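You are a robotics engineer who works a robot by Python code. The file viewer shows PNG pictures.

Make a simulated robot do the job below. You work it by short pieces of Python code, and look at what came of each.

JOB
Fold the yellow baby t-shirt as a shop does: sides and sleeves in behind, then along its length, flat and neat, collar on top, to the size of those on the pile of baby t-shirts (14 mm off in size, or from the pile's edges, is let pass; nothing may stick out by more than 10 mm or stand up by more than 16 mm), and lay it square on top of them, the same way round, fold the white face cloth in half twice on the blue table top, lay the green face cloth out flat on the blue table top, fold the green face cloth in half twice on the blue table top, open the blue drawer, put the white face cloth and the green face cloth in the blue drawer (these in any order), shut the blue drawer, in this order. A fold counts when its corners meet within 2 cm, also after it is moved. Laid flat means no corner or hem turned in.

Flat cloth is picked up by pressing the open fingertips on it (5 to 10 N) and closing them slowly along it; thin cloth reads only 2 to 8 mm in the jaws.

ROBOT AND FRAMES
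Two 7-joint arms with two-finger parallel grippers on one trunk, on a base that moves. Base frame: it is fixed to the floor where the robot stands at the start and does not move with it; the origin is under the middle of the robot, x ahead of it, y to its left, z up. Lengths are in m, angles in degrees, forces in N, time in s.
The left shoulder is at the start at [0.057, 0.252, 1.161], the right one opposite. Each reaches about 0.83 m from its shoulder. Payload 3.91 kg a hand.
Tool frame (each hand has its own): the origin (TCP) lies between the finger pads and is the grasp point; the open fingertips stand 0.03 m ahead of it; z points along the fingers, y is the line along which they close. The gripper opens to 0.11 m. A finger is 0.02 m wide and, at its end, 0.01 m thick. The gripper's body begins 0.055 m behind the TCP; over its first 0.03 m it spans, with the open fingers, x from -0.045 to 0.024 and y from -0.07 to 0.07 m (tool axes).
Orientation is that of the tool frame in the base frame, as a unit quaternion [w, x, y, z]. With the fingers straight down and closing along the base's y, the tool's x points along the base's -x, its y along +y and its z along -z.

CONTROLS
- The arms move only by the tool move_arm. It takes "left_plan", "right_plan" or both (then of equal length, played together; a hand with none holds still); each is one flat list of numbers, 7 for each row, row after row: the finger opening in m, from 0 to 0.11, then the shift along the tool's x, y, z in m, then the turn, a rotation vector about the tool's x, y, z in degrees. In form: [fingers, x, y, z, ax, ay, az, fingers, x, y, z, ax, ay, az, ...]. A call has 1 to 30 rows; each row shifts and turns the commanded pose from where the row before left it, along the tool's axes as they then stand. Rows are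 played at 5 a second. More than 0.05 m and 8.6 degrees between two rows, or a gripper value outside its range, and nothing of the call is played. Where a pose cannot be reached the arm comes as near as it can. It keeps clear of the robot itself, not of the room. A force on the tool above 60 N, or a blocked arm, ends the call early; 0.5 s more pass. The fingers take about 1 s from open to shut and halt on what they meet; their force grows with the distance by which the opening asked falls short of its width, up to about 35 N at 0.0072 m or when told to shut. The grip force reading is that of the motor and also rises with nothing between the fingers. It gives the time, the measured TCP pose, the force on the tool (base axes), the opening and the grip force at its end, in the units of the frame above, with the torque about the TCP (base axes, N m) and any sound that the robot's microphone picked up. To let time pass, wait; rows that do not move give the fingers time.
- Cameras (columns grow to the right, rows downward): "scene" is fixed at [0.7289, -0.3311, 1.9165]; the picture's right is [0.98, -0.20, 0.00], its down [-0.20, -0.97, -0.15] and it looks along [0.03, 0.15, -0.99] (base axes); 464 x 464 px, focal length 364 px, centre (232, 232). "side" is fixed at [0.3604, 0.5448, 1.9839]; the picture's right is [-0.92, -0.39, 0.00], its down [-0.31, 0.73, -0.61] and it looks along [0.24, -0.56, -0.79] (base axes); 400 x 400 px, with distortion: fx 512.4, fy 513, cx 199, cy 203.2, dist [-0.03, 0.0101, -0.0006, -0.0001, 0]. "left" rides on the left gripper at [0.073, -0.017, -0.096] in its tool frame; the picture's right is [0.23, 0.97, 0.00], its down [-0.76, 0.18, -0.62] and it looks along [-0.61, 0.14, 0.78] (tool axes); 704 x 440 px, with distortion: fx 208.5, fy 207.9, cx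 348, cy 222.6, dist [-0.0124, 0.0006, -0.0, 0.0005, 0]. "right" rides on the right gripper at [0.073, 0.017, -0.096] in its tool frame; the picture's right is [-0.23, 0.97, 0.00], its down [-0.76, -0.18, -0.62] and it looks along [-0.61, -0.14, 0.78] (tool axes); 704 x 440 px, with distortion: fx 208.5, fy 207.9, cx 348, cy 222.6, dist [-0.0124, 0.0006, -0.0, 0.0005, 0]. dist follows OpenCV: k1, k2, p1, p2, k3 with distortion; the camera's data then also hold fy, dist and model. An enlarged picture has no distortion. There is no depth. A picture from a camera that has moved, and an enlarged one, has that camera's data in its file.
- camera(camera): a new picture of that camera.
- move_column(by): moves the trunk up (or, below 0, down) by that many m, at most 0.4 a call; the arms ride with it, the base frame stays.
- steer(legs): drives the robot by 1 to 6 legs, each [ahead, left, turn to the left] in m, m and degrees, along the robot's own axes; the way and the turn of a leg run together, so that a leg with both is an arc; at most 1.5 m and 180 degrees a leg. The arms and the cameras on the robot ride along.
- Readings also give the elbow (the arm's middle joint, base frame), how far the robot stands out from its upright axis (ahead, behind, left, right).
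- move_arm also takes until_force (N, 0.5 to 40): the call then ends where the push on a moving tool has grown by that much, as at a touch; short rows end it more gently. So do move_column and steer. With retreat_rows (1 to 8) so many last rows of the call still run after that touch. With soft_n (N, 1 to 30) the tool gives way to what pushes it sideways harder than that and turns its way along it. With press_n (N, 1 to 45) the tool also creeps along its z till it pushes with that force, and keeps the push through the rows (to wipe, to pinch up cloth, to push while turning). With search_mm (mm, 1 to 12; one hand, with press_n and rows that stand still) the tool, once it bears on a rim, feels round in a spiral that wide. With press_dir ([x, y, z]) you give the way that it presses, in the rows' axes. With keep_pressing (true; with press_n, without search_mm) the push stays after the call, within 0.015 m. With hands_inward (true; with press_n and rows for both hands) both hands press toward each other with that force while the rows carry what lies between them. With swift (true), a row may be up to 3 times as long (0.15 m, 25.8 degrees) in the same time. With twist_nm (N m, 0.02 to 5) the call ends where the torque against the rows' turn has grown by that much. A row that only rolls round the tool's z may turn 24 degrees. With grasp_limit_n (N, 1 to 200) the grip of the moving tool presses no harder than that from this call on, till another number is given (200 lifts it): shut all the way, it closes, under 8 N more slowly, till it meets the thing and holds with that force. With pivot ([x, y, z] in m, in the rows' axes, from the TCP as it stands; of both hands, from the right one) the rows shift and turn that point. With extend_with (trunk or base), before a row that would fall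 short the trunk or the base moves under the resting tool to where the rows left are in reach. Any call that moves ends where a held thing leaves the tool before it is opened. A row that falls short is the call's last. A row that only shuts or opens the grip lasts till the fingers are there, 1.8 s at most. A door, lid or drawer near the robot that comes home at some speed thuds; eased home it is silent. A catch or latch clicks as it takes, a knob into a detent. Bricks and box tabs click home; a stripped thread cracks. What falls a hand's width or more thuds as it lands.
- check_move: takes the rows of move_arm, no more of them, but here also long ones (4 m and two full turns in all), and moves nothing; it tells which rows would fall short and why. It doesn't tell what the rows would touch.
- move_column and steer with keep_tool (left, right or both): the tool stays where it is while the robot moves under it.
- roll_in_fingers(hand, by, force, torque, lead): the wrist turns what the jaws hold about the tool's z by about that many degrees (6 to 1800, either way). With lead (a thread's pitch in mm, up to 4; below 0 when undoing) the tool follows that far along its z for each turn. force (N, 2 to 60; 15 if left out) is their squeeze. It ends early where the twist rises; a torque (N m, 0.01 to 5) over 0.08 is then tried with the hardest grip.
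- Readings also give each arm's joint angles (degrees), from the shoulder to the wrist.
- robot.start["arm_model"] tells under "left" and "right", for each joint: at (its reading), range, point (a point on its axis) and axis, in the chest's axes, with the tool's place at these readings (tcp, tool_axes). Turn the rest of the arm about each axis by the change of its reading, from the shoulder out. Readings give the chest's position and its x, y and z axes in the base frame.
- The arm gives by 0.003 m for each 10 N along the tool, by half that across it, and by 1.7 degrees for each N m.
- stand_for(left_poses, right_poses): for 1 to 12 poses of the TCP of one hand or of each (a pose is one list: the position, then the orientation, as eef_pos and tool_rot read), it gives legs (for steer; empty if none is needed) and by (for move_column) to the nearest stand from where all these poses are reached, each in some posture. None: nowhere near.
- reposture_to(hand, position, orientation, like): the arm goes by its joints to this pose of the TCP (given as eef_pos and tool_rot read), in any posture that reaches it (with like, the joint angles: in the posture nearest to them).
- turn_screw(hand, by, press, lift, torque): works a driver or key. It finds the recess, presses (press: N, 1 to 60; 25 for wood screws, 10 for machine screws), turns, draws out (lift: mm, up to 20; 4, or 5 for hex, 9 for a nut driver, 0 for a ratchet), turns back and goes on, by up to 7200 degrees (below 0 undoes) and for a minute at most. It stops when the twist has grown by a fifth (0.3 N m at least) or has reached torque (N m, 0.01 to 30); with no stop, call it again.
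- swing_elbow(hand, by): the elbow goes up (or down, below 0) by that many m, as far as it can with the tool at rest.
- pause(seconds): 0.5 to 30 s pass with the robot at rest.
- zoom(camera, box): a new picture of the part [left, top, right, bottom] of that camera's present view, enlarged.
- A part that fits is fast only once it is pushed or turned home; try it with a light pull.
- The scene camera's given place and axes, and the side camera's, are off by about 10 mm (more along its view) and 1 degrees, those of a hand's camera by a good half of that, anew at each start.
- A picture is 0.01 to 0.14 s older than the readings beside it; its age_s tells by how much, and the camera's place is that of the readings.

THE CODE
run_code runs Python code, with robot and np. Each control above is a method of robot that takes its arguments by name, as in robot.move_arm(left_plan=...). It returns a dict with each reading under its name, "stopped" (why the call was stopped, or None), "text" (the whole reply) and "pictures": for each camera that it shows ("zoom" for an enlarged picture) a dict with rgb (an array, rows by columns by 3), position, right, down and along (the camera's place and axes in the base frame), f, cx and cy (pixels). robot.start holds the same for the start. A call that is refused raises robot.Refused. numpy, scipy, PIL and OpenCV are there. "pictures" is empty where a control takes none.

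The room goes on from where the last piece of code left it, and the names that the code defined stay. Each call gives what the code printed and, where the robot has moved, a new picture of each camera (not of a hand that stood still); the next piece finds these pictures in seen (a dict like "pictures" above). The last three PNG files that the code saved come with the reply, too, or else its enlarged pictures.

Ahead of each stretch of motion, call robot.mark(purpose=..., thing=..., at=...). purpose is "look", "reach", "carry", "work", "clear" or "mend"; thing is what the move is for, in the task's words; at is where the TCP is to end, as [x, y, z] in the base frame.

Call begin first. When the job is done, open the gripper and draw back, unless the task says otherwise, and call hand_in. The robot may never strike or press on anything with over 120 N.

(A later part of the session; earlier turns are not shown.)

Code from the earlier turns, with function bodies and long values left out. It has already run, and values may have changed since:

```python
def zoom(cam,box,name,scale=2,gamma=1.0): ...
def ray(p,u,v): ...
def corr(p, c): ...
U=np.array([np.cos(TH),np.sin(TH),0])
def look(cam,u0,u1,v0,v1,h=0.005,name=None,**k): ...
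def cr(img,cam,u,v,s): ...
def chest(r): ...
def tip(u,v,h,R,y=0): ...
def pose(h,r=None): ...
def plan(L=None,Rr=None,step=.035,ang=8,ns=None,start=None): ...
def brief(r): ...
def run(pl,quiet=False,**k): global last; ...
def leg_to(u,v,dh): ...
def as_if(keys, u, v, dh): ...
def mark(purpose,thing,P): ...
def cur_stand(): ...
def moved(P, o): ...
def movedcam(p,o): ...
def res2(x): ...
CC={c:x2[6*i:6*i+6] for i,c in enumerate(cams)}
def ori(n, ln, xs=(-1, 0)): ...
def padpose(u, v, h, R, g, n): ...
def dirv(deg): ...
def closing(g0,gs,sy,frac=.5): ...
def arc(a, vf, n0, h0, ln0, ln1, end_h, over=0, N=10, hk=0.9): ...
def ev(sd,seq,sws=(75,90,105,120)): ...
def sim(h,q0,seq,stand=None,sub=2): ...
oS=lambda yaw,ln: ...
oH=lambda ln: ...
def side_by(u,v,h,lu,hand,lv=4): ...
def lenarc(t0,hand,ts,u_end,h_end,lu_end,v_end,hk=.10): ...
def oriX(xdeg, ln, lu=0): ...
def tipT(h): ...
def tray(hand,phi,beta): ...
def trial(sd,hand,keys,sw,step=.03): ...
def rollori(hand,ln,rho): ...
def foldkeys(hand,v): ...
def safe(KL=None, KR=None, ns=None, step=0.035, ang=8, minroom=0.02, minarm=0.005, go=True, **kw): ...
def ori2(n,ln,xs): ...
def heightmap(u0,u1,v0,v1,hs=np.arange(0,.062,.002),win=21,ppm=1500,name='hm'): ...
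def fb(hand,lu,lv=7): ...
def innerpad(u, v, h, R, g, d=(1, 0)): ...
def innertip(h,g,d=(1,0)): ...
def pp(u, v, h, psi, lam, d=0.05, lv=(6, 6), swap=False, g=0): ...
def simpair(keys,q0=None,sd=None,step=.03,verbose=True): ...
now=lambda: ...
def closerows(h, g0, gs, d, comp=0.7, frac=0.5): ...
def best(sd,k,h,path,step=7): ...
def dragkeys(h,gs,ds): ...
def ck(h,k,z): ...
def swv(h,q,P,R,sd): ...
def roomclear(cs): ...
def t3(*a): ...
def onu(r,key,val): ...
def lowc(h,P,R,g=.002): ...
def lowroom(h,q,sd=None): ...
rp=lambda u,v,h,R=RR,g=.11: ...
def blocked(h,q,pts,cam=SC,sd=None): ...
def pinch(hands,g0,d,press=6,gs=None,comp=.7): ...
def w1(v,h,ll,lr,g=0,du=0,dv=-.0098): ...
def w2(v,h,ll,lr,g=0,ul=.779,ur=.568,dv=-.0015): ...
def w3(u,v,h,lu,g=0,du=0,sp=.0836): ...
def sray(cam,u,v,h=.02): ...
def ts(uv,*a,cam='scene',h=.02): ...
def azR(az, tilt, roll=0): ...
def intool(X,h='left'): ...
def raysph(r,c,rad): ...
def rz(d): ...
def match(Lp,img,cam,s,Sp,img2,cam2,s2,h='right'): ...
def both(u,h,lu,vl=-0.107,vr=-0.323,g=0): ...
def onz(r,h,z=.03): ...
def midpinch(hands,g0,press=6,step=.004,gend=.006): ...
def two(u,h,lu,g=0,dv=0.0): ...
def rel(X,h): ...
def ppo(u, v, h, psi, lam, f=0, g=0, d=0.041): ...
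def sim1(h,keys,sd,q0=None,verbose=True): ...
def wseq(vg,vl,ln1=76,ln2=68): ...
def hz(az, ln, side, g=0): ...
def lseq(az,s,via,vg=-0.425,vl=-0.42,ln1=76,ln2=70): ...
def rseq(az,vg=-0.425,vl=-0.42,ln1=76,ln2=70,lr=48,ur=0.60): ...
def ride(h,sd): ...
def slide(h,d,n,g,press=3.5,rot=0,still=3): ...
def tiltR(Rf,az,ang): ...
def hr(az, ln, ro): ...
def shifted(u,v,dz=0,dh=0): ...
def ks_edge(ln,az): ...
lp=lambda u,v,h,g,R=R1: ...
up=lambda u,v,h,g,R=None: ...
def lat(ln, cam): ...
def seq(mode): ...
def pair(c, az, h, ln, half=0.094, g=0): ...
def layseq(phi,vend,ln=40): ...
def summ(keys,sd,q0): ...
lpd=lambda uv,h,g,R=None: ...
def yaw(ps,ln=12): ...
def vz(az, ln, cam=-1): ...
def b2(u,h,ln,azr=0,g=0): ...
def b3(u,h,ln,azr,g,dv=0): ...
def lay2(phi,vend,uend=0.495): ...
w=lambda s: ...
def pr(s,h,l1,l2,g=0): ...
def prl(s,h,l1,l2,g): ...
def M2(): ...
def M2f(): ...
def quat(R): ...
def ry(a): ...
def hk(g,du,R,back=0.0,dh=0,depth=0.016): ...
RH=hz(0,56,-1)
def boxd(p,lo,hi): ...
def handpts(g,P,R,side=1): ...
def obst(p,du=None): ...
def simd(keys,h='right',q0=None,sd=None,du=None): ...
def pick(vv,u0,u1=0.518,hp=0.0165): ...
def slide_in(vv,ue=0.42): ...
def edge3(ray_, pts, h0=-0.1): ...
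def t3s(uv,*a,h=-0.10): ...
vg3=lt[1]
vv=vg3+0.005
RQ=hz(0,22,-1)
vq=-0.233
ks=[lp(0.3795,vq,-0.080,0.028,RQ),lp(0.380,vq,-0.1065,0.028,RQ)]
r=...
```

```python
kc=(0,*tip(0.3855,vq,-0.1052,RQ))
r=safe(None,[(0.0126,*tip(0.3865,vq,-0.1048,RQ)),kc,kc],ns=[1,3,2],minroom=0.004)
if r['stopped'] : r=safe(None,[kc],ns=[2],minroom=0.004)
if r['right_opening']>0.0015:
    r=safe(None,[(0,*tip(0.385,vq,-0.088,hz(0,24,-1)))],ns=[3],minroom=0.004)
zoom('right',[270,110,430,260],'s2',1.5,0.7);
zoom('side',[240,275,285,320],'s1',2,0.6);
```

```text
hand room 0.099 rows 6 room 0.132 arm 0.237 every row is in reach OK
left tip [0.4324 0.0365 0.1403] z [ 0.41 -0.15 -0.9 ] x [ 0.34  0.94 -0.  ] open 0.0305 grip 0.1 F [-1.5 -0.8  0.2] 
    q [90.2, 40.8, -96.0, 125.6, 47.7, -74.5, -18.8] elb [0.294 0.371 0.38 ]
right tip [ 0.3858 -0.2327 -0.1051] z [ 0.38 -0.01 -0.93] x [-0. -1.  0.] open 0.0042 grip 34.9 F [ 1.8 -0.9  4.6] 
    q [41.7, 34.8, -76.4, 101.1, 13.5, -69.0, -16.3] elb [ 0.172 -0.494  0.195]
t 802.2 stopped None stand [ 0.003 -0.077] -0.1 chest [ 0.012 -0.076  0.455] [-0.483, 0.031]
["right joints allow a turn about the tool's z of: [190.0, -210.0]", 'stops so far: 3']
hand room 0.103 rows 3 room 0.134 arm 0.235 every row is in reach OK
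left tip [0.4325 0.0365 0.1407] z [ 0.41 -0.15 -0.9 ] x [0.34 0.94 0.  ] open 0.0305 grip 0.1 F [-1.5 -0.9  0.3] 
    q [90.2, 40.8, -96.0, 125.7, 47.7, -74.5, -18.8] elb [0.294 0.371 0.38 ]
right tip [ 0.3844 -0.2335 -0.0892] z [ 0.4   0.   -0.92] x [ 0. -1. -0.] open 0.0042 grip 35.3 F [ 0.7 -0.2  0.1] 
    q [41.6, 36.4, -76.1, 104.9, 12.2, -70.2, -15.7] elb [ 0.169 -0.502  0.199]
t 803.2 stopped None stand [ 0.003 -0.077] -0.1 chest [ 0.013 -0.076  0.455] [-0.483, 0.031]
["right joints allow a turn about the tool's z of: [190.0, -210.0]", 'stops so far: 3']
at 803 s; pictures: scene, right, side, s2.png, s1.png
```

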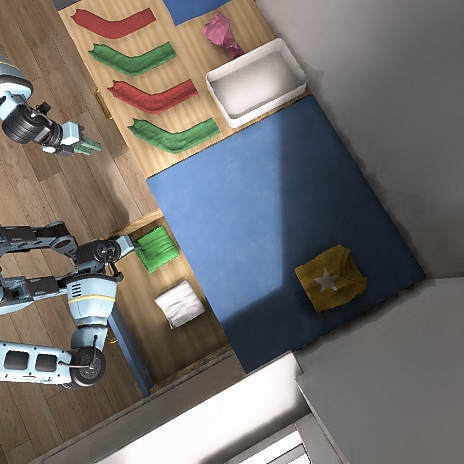

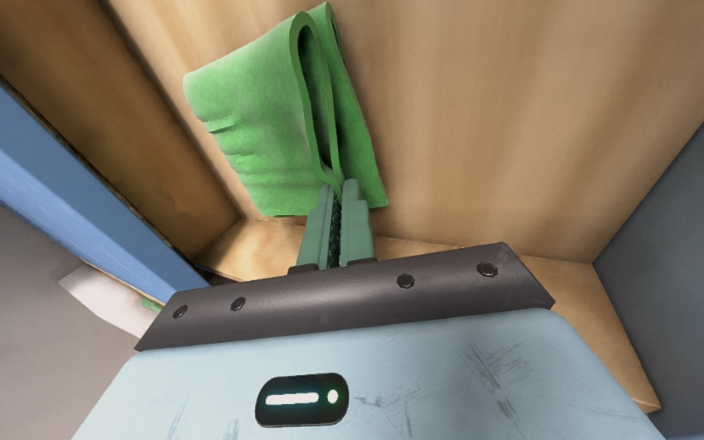

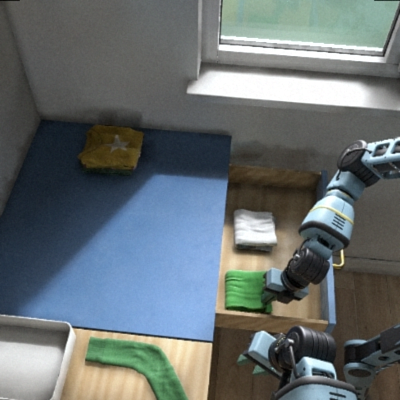

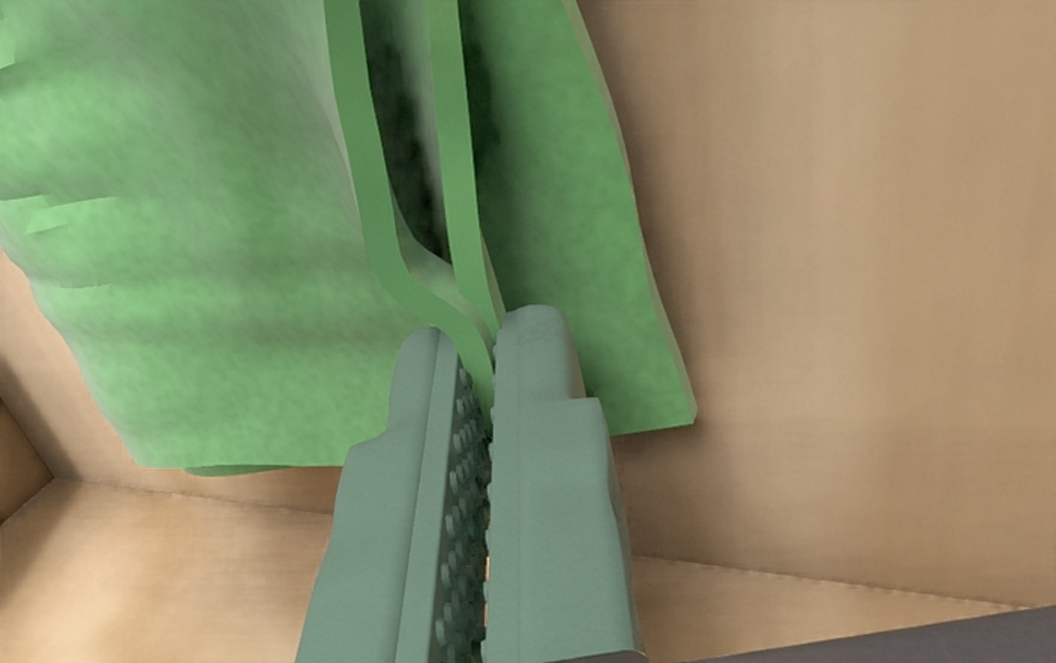

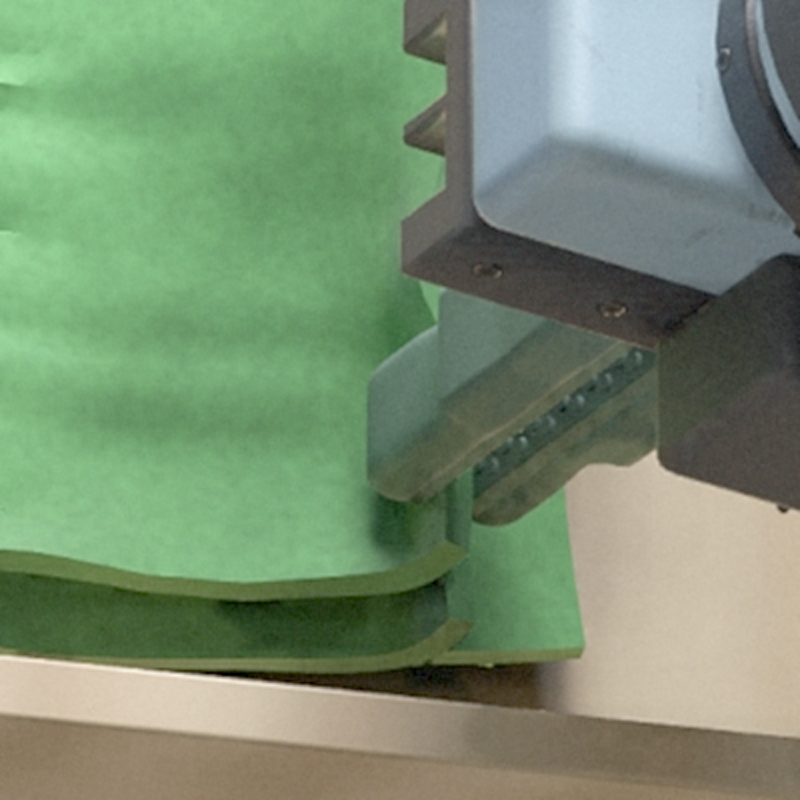

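```python
print('B',onu(cr('s1','side',582,652,2),'h',-0.111),'A',onu(cr('s1','side',490,666,2),'h',-0.116))
RQ2=hz(0,34,-1)
ks=[(0,*tip(0.382,vq,-0.072,hz(0,28,-1))),(0,*tip(0.372,vq-0.001,-0.076,hz(0,32,-1))),(0,*tip(0.3685,vq-0.002,-0.094,RQ2))]
simd([now()[1]]+ks)
r=safe(None,ks,ns=[2,2,3],minroom=0.004)
zoom('right',[240,0,460,240],'s2',1.5,0.7);
zoom('side',[215,250,290,325],'s1',2,0.6);
look('scene',0.34,0.51,-0.35,-0.17,h=-0.10,name='top');
```

```text
B [ 0.3603 -0.205  -0.111 ] A [ 0.374  -0.2035 -0.116 ]
1 err 0.000 body [0.049 0.027 0.329 0.087 0.11  0.12 ] fing [0.103 0.06  0.411 0.036 0.132 0.167] wrist 0.102 room 0.145 torso 0.131 [ 40  38 -76 109   7 -72 -13]
2 err 0.000 body [0.03  0.026 0.328 0.077 0.126 0.103] fing [0.088 0.06  0.41  0.037 0.137 0.153] wrist 0.085 room 0.142 torso 0.133 [ 38  38 -77 110  -1 -71  -9]
3 err 0.000 body [0.021 0.027 0.325 0.055 0.137 0.084] fing [0.082 0.062 0.409 0.018 0.148 0.143] wrist 0.061 room 0.143 torso 0.132 [ 36  37 -78 107  -6 -68  -7]
hand room 0.116 rows 7 room 0.142 arm 0.234 every row is in reach OK
left tip [0.4326 0.0366 0.1405] z [ 0.41 -0.15 -0.9 ] x [0.34 0.94 0.  ] open 0.0305 grip 0.1 F [-0.9 -1.3  0.2] 
    q [90.4, 40.9, -95.9, 125.8, 47.8, -74.7, -18.8] elb [0.294 0.371 0.379]
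right tip [ 0.3679 -0.2343 -0.0937] z [ 0.56  0.   -0.83] x [ 0. -1. -0.] open 0.0042 grip 34.2 F [ 0.6 -0.2  0.5] 
    q [36.4, 37.7, -79.0, 107.3, -5.6, -68.3, -6.5] elb [ 0.143 -0.508  0.189]
t 805.0 stopped None stand [ 0.003 -0.077] -0.1 chest [ 0.013 -0.076  0.454] [-0.483, 0.031]
["right joints allow a turn about the tool's z of: [190.0, -220.0]", 'stops so far: 3']
at 805 s; pictures: scene, right, side, s2.png, s1.png, top.png
```

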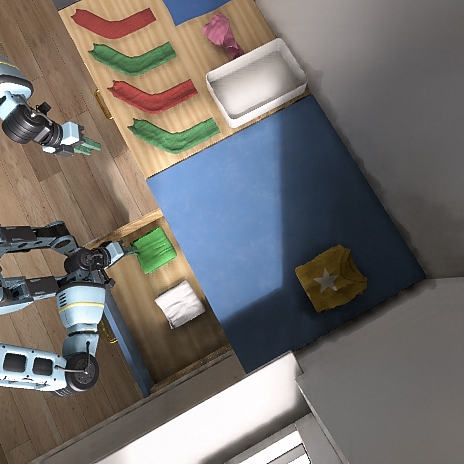

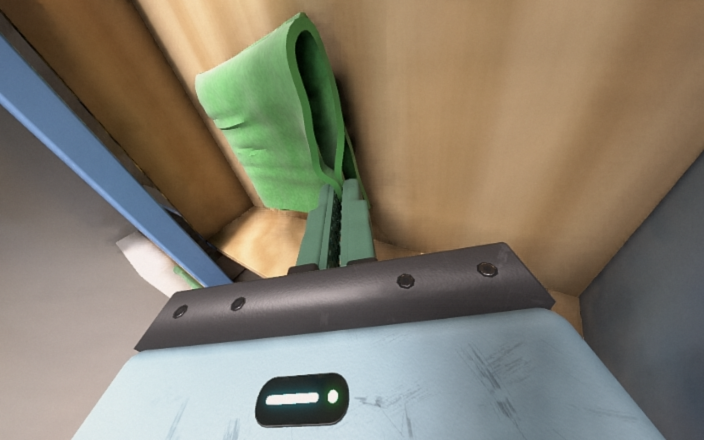

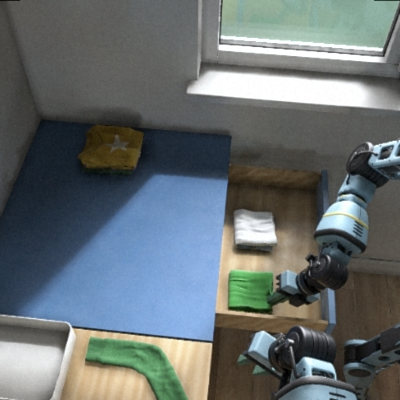

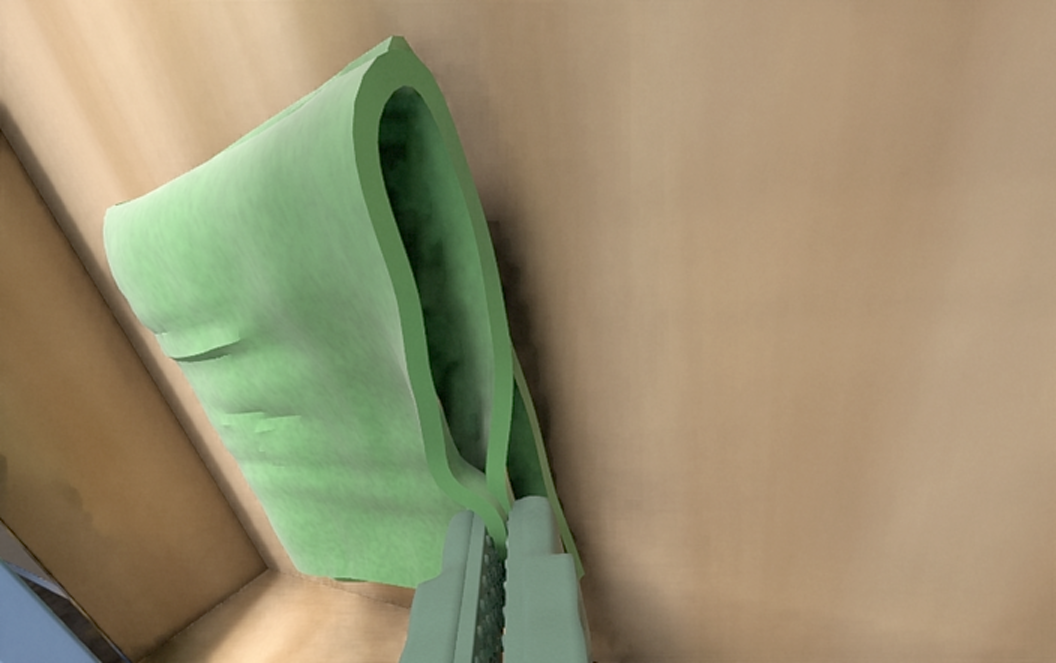

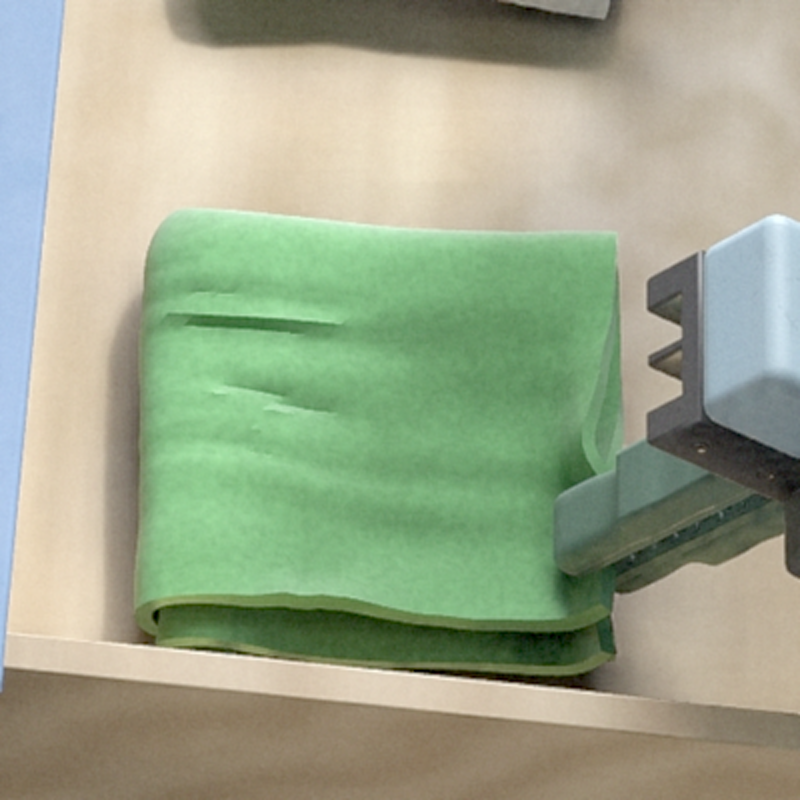

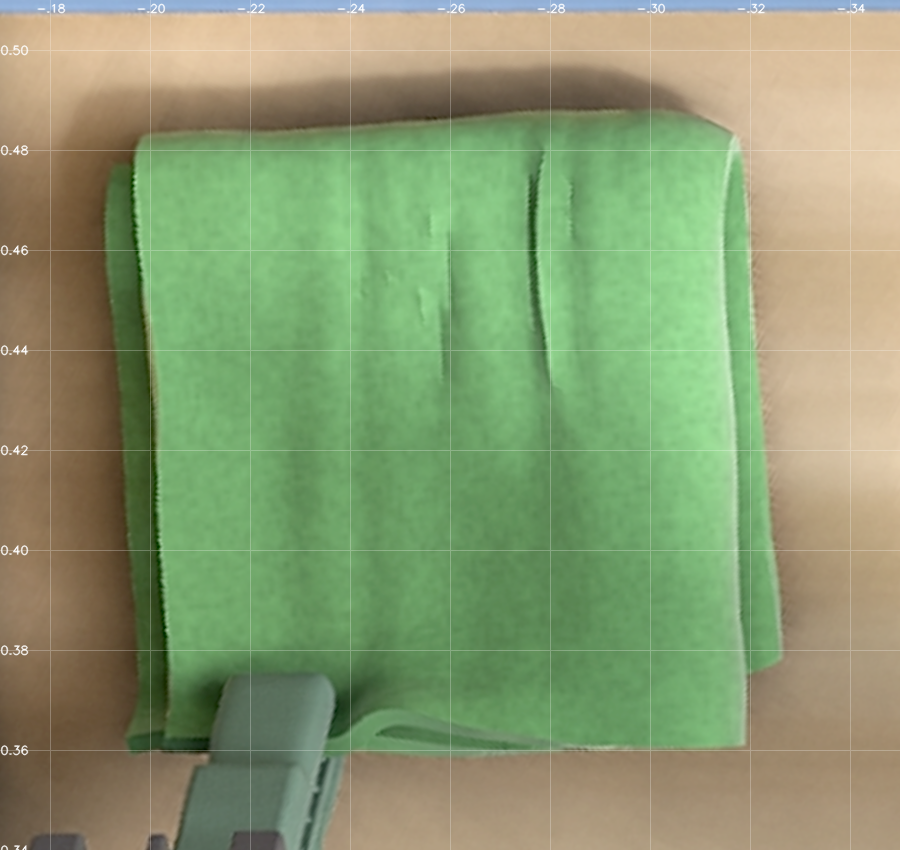

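```python
ks=[(0,*tip(0.374,vq-0.002,-0.078,RQ2)),(0,*tip(0.377,vq-0.003,-0.082,RQ2)),(0,*tip(0.375,vq-0.003,-0.096,RQ2))]
r=safe(None,ks,ns=[2,1,2],minroom=0.004)
zoom('right',[240,0,460,240],'s2',1.5,0.7);
zoom('side',[215,250,290,325],'s1',2,0.6);
look('scene',0.34,0.51,-0.35,-0.17,h=-0.10,name='top');
```

```text
hand room 0.136 rows 5 room 0.141 arm 0.254 every row is in reach OK
left tip [0.4325 0.0365 0.1405] z [ 0.41 -0.15 -0.9 ] x [0.34 0.94 0.  ] open 0.0305 grip 0.0 F [-1.  -1.   0.5] 
    q [90.4, 40.9, -95.9, 125.8, 47.8, -74.7, -18.8] elb [0.294 0.371 0.379]
right tip [ 0.3755 -0.2365 -0.0959] z [ 0.56 -0.   -0.83] x [-0. -1.  0.] open 0.0042 grip 35.3 F [0.3 0.1 0.6] 
    q [36.7, 37.3, -78.4, 106.0, -5.4, -67.4, -7.1] elb [ 0.145 -0.507  0.189]
t 806.4 stopped None stand [ 0.003 -0.077] -0.1 chest [ 0.013 -0.076  0.454] [-0.483, 0.031]
["right joints allow a turn about the tool's z of: [190.0, -220.0]", 'stops so far: 3']
at 806 s; pictures: scene, right, side, s2.png, s1.png, top.png
```

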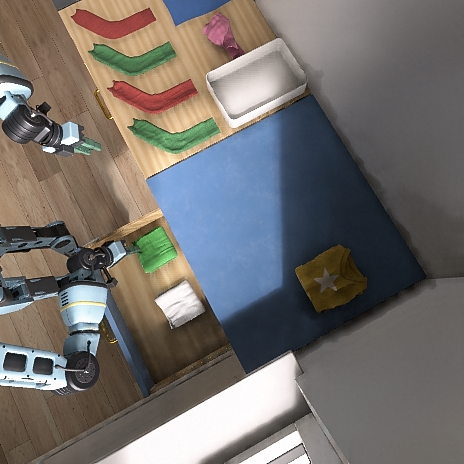

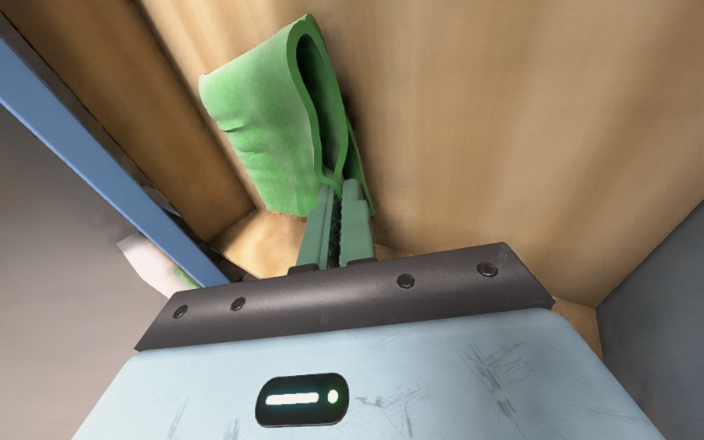

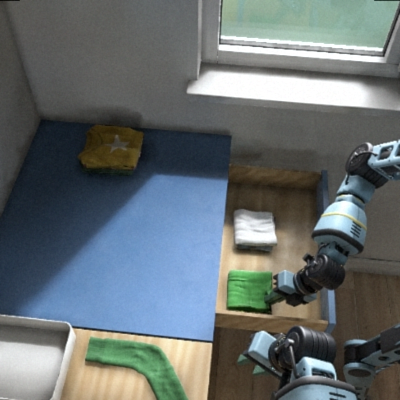

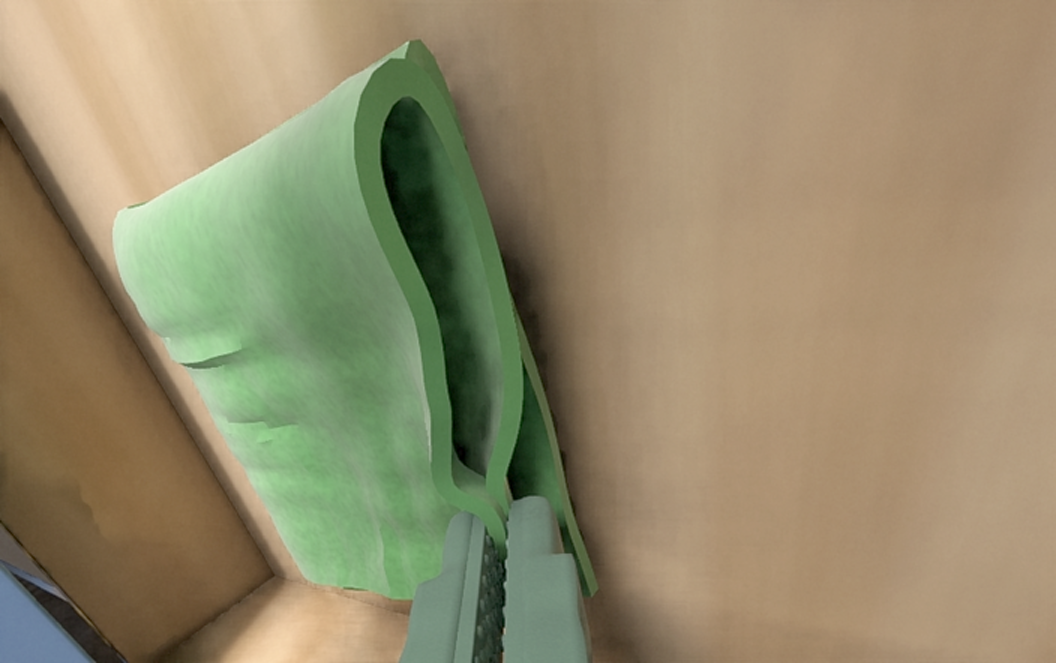

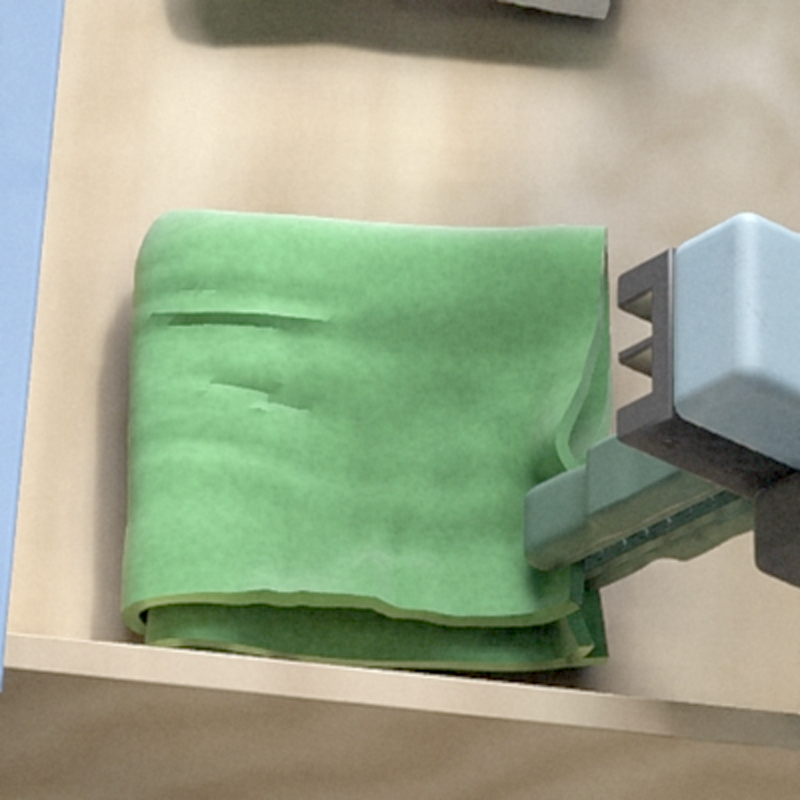

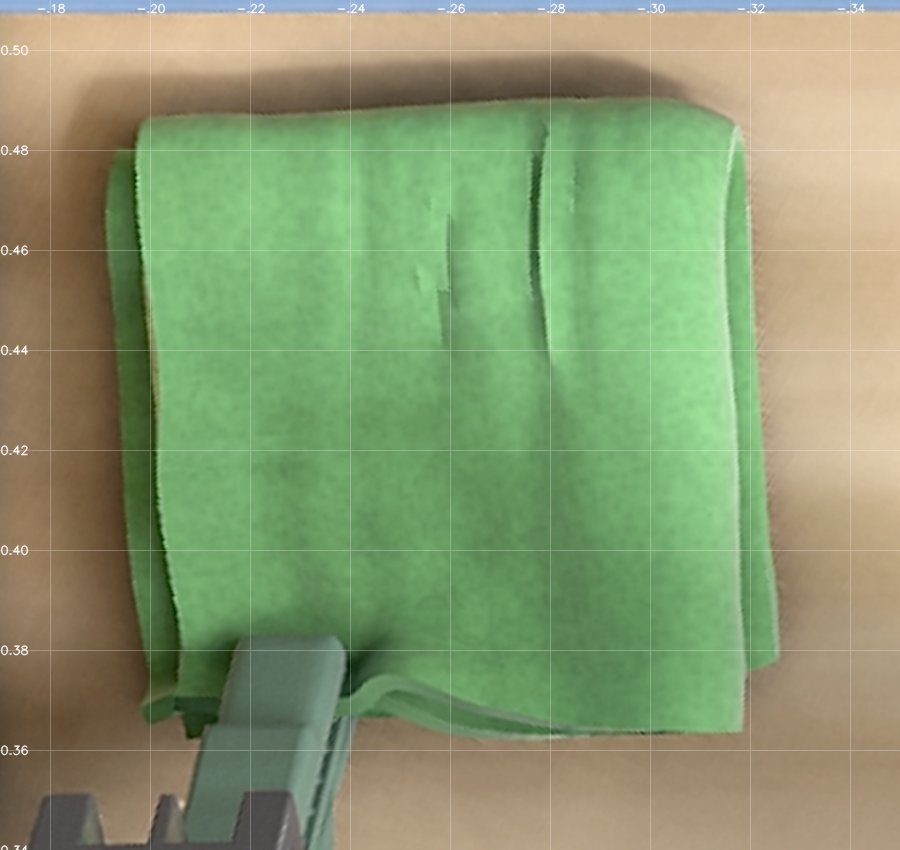

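```python
vv=vq-0.003
ks=[up(0.3765,vv,-0.0925,0.018,RQ2),up(0.3765,vv,-0.0925,0.018,RQ2),(0.026,*tip(0.360,vv-0.004,-0.065,hz(0,35,-1))),(0.036,*tip(0.335,-0.33,-0.005,hz(0,42,-1)))]
simd([now()[1]]+ks)
mark('clear','green face cloth',ks[-1][1])
r=safe(None,ks,ns=[2,1,3,4],minroom=0.004)
zoom('side',[215,250,290,325],'s1',2,0.6);
look('scene',0.34,0.51,-0.35,-0.17,h=-0.10,name='top');
look('scene',0.33,0.50,-0.56,-0.38,h=-0.10,name='top2');
```

```text
1 err 0.000 body [0.021 0.028 0.324 0.052 0.137 0.082] fing [0.075 0.063 0.408 0.01  0.145 0.136] wrist 0.058 room 0.146 torso 0.132 [ 36  38 -79 106  -6 -68  -7]
2 err 0.000 body [0.021 0.028 0.324 0.052 0.137 0.082] fing [0.075 0.063 0.408 0.01  0.145 0.136] wrist 0.058 room 0.146 torso 0.132 [ 36  38 -79 106  -6 -68  -7]
3 err 0.000 body [0.017 0.028 0.323 0.055 0.139 0.083] fing [0.063 0.063 0.404 0.013 0.14  0.133] wrist 0.061 room 0.131 torso 0.130 [ 36  40 -78 114  -6 -72  -7]
4 err 0.000 body [0.027 0.036 0.249 0.088 0.158 0.082] fing [0.063 0.07  0.314 0.046 0.139 0.106] wrist 0.092 room 0.072 torso 0.115 [ 32  60 -77 129 -15 -68  -1]
hand room 0.141 rows 10 room 0.072 arm 0.260 every row is in reach OK
left tip [0.4324 0.0365 0.1402] z [ 0.41 -0.15 -0.9 ] x [ 0.34  0.94 -0.  ] open 0.0305 grip 0.1 F [-1.2 -1.1  0.1] 
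    q [90.3, 40.9, -96.0, 125.8, 47.7, -74.6, -18.8] elb [0.294 0.371 0.379]
right tip [ 0.3347 -0.3297 -0.0049] z [ 0.67  0.   -0.75] x [ 0. -1. -0.] open 0.0361 grip 0.0 F [0.2 0.4 0.5] 
    q [31.5, 60.5, -76.9, 129.3, -14.4, -67.1, -1.1] elb [ 0.095 -0.603  0.269]
t 808.9 stopped None stand [ 0.003 -0.077] -0.1 chest [ 0.013 -0.076  0.454] [-0.483, 0.031]
["right joints allow a turn about the tool's z of: [260.0, -210.0]", 'stops so far: 3']
at 809 s; pictures: scene, right, side, s1.png, top.png, top2.png
```

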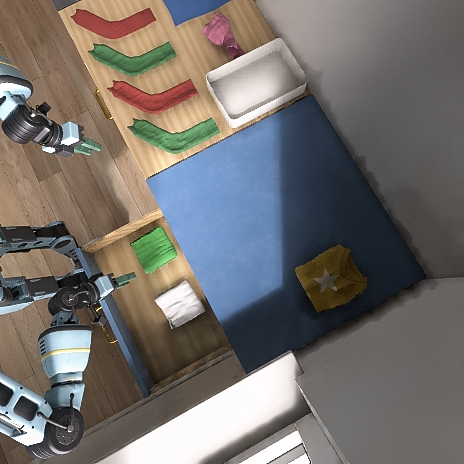

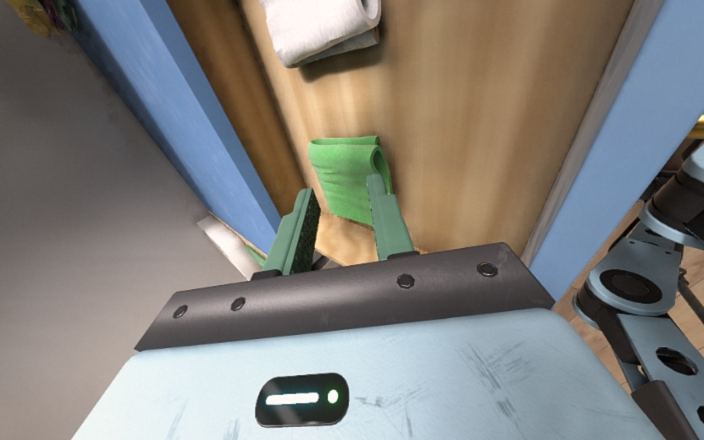

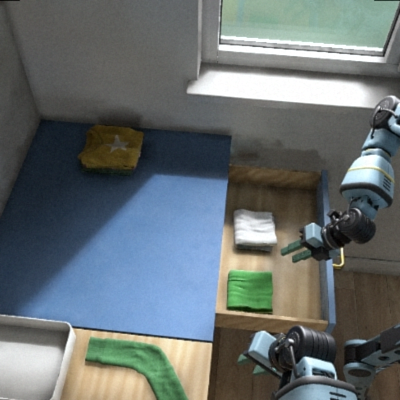

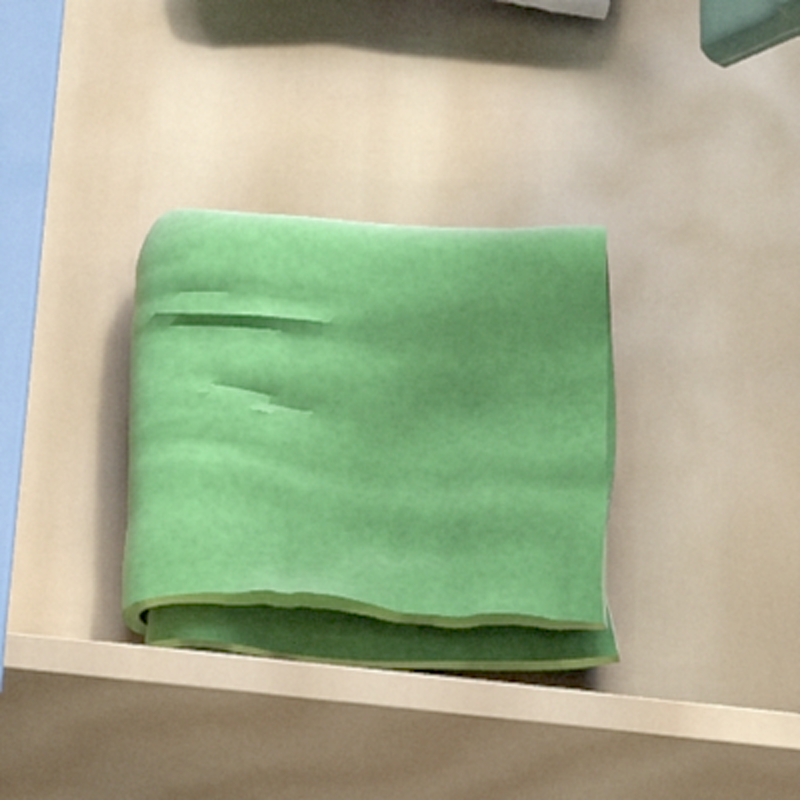

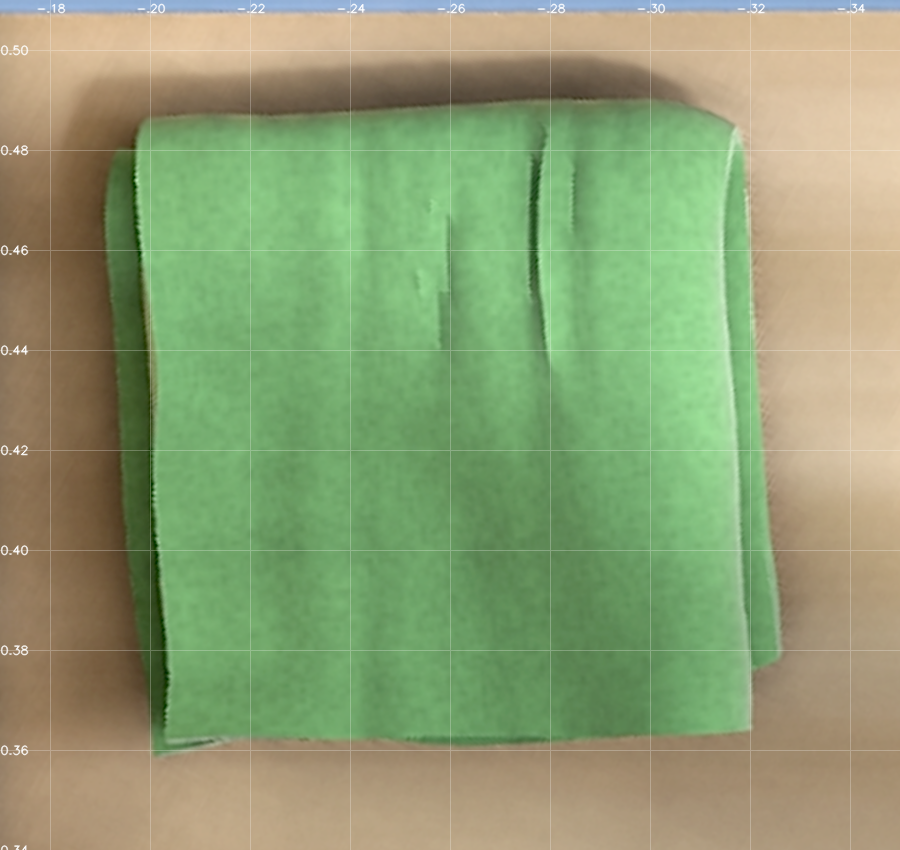

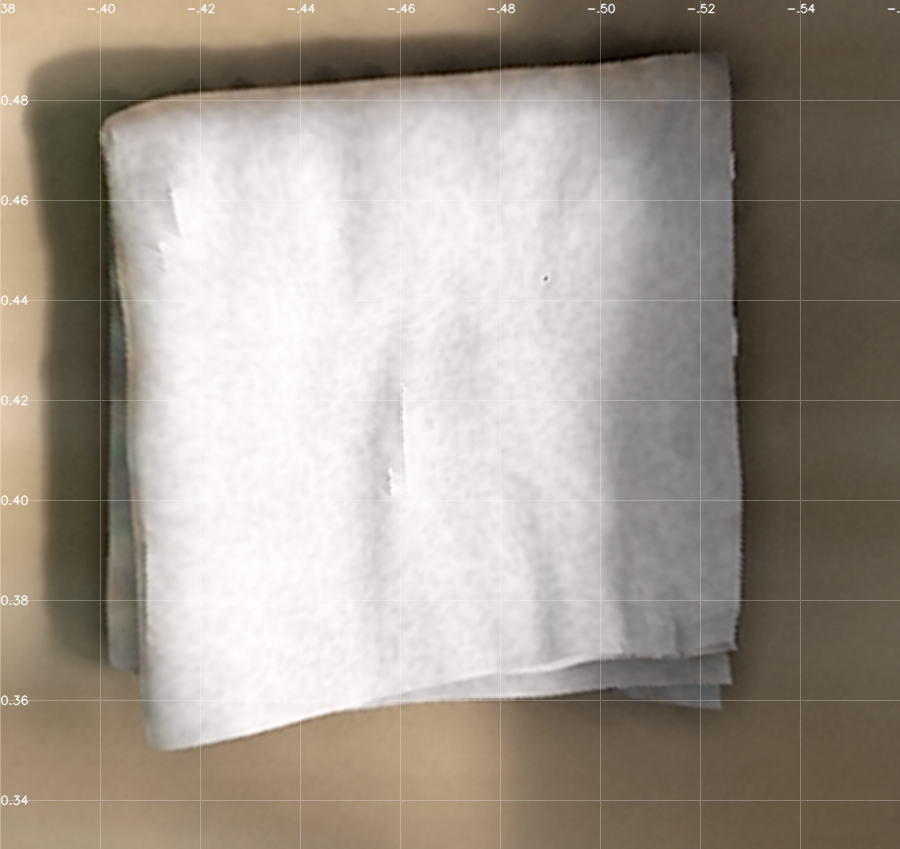

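```python
print('green D',t3s((0.3622,-0.203),('s1','side',606,628,2)))
print('green C',t3s((0.3592,-0.2008),('s1','side',620,659,2)))
print('green tube top',t3s((0.364,-0.320),('s1','side',606,232,2)))
HB=np.array([0.1667,-0.4135,-0.0755])
ks=[(0.04,*tip(0.265,-0.385,0.032,hz(0,48,-1))),(0.042,*tip(0.175,-0.41,0.022,hz(0,54,-1))),hk(0.042,0,RH,0.047),hk(0.036,0,RH,depth=0.018)]
simd([now()[1]]+ks)
look('scene',0.12,0.30,-0.70,-0.40,h=-0.031,name='top');
zoom('side',[310,215,360,280],'s1',2,0.7);
```

```text
green D (array([ 0.3641, -0.2046, -0.0935]), array([0.0007, 0.0007]))
green C (array([ 0.3595, -0.2003, -0.1017]), array([0.0007, 0.0007]))
green tube top (array([ 0.3659, -0.3207, -0.0951]), array([0.001, 0.001]))
1 err 0.000 body [0.048 0.141 0.224 0.135 0.223 0.087] fing [0.045 0.165 0.264 0.1   0.168 0.088] wrist 0.136 room 0.071 torso 0.112 [ 20  76 -80 138 -37 -66  14]
2 err 0.000 body [0.09  0.212 0.224 0.173 0.31  0.106] fing [0.038 0.222 0.246 0.126 0.246 0.067] wrist 0.179 room 0.101 torso 0.116 [  7  77 -89 133 -65 -74  31]
3 err 0.000 body [0.125 0.252 0.235 0.189 0.395 0.105] fing [0.049 0.25  0.24  0.105 0.331 0.028] wrist 0.180 room 0.071 torso 0.134 [  4  66 -91 114 -72 -75  40]
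4 err 0.000 body [0.077 0.227 0.201 0.14  0.366 0.056] fing [0.01  0.242 0.232 0.057 0.321 0.   ] wrist 0.131 room 0.067 torso 0.145 [  9  63 -88 109 -68 -69  40]
at 809 s; pictures: top.png, s1.png
```

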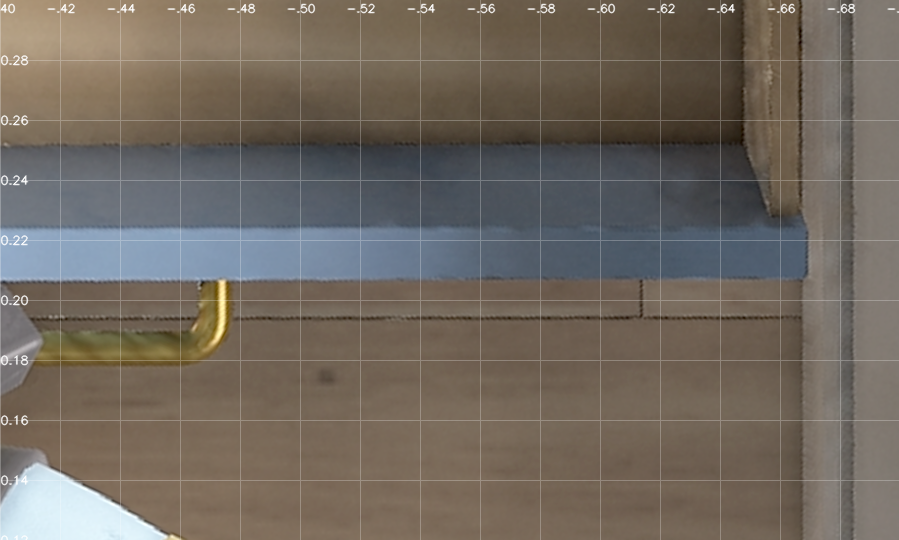

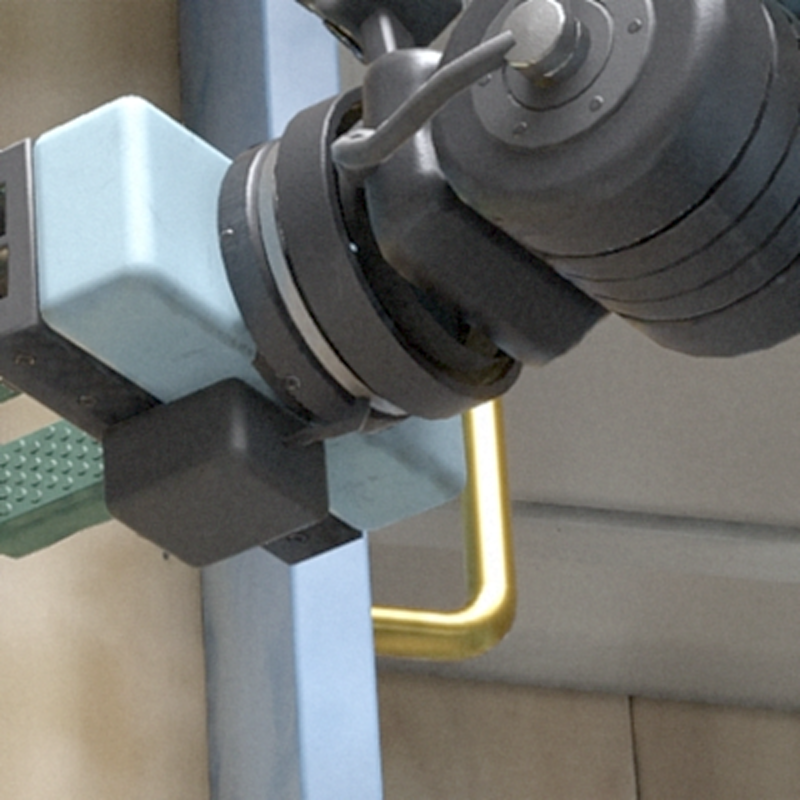

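```python
mark('reach','blue drawer handle',ks[-1][1])
r=safe(None,ks[:3],ns=[4,4,4],minroom=0.004)
print('bar seen',onu(cr2:=ray(corr(r['pictures']['right'],CC['right']),340,170),'u',0.166) if 'right' in r['pictures'] else None)
zoom('right',[230,60,500,290],'s2',1.2);
```

```text
hand room 0.219 rows 12 room 0.071 arm 0.354 every row is in reach OK
left tip [0.4325 0.0365 0.1406] z [ 0.41 -0.15 -0.9 ] x [0.34 0.94 0.  ] open 0.0305 grip 0.0 F [-1.1 -0.8  0.4] 
    q [90.4, 40.9, -95.9, 125.8, 47.8, -74.7, -18.8] elb [0.294 0.371 0.379]
right tip [ 0.1419 -0.4132 -0.0591] z [ 0.83 -0.   -0.56] x [ 0. -1.  0.] open 0.0423 grip 0.2 F [0.4 0.2 0.6] 
    q [4.4, 65.9, -90.8, 113.5, -72.4, -75.2, 39.8] elb [ 0.004 -0.62   0.288]
t 811.7 stopped None stand [ 0.003 -0.077] -0.1 chest [ 0.013 -0.076  0.454] [-0.483, 0.031]
["right joints allow a turn about the tool's z of: [130.0, -210.0]", 'stops so far: 3']
bar seen None
at 812 s; pictures: scene, right, side, s2.png
```

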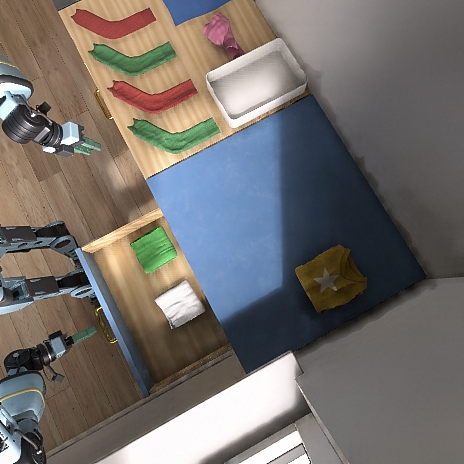

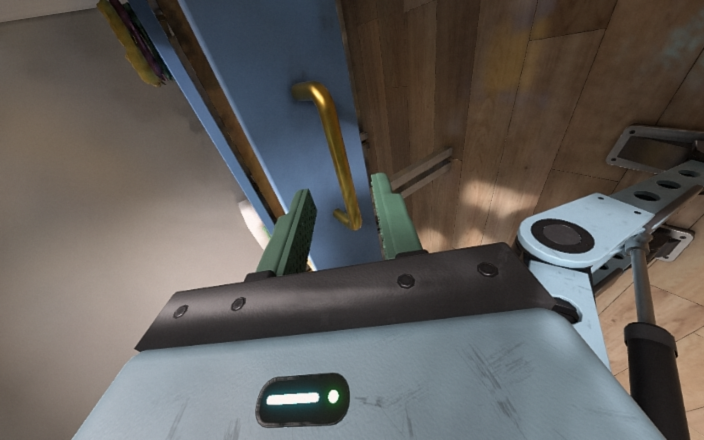

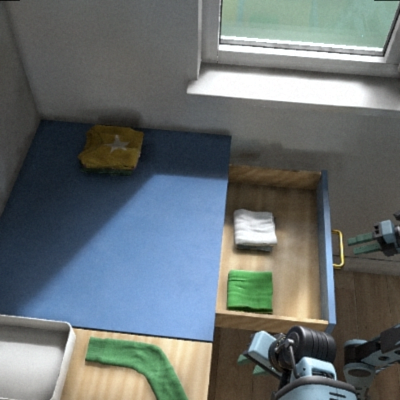

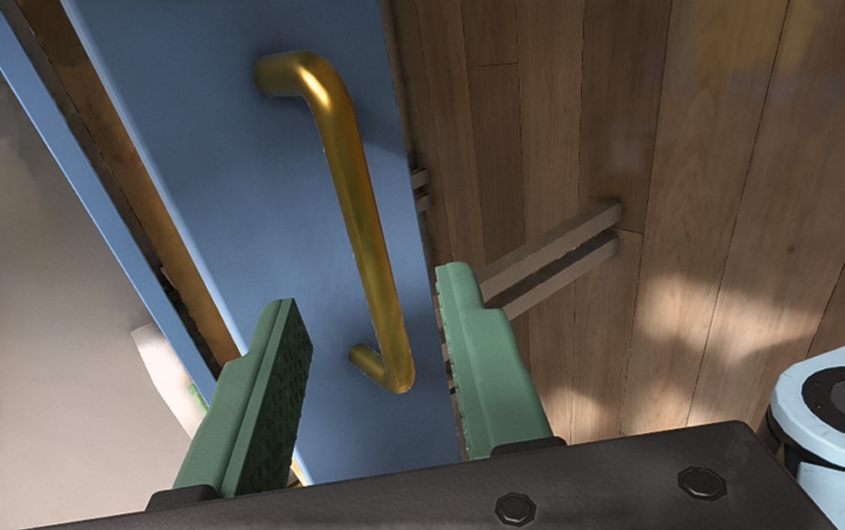

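```python
HB=np.array([0.1662,-0.4135,-0.0763])
k=hk(0.036,0,RH,depth=0.017)
r=safe(None,[k,(0,k[1],k[2]),(0,k[1],k[2])],ns=[4,1,2],minroom=0.004,grasp_limit_n=200)
if 0.007<r['right_opening']<0.016 and not r['stopped']:
    P,R=pose('right')
    mark('work','shut the blue drawer',P+0.329*U)
    r=safe(None,[(0,P+0.012*U,R),(0,P+0.17*U,R)],ns=[2,9],minroom=0.004,soft_n=8)
    look('scene',0.36,0.56,-0.60,-0.16,h=-0.10,name='top');
    if not r['stopped']:
        P1,R1x=pose('right')
        r=safe(None,[(0,P1+0.125*U,R1x),(0,P1+0.135*U,R1x)],ns=[7,2],minroom=0.004,soft_n=8)
print(r['right_torque'])
```

```text
hand room 0.262 rows 7 room 0.067 arm 0.384 every row is in reach OK
left tip [0.4325 0.0365 0.1404] z [ 0.41 -0.15 -0.9 ] x [ 0.34  0.94 -0.  ] open 0.0305 grip 0.0 F [-0.9 -0.9  0.3] 
    q [90.4, 40.9, -95.9, 125.8, 47.8, -74.7, -18.8] elb [0.294 0.371 0.379]
right tip [ 0.1806 -0.4144 -0.0853] z [ 0.83 -0.01 -0.56] x [-0. -1.  0.] open 0.0118 grip 35.1 F [ 0.7 -0.1  1.3] 
    q [8.1, 63.3, -87.9, 109.0, -68.4, -69.7, 40.1] elb [ 0.014 -0.612  0.273]
t 813.6 stopped None stand [ 0.003 -0.077] -0.1 chest [ 0.013 -0.076  0.454] [-0.483, 0.031]
["right joints allow a turn about the tool's z of: [130.0, -220.0]", 'stops so far: 3']
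hand room 0.203 rows 11 room 0.066 arm 0.384 every row is in reach OK
left tip [0.4318 0.0365 0.1405] z [ 0.41 -0.15 -0.9 ] x [0.34 0.94 0.  ] open 0.0305 grip 0.0 F [-1.1 -1.1  0.4] 
    q [90.4, 40.9, -95.9, 125.8, 47.8, -74.7, -18.8] elb [0.294 0.371 0.379]
right tip [ 0.345  -0.415  -0.0847] z [ 0.82 -0.01 -0.57] x [-0.01 -1.    0.  ] open 0.0118 grip 34.7 F [-8.2 -2.6  6.6] 
    q [22.8, 60.5, -77.7, 104.9, -48.9, -52.0, 28.1] elb [ 0.067 -0.603  0.262]
t 816.3 stopped None stand [ 0.003 -0.077] -0.1 chest [ 0.012 -0.076  0.454] [-0.483, 0.031]
["right joints allow a turn about the tool's z of: [310.0, -220.0]", 'stops so far: 3']
hand room 0.074 rows 9 room 0.069 arm 0.384 every row is in reach OK
left tip [0.4316 0.0366 0.1409] z [ 0.41 -0.15 -0.9 ] x [0.34 0.94 0.  ] open 0.0305 grip 0.0 F [-0.9 -1.1  0.7] 
    q [90.4, 40.9, -95.9, 125.8, 47.8, -74.7, -18.8] elb [0.294 0.371 0.379]
right tip [ 0.4802 -0.416  -0.0844] z [ 0.83 -0.01 -0.56] x [-0.01 -1.    0.01] open 0.0118 grip 34.6 F [-9.8 -3.   4.1] 
    q [36.3, 51.8, -73.4, 89.8, -34.1, -38.8, 17.3] elb [ 0.125 -0.571  0.239]
t 818.4 stopped None stand [ 0.003 -0.077] -0.1 chest [ 0.012 -0.076  0.454] [-0.483, 0.031]
["right joints allow a turn about the tool's z of: [300.0, -230.0]", 'stops so far: 3']
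[-0.1, 0.22, 0.04]
at 818 s; pictures: scene, right, side, top.png
```

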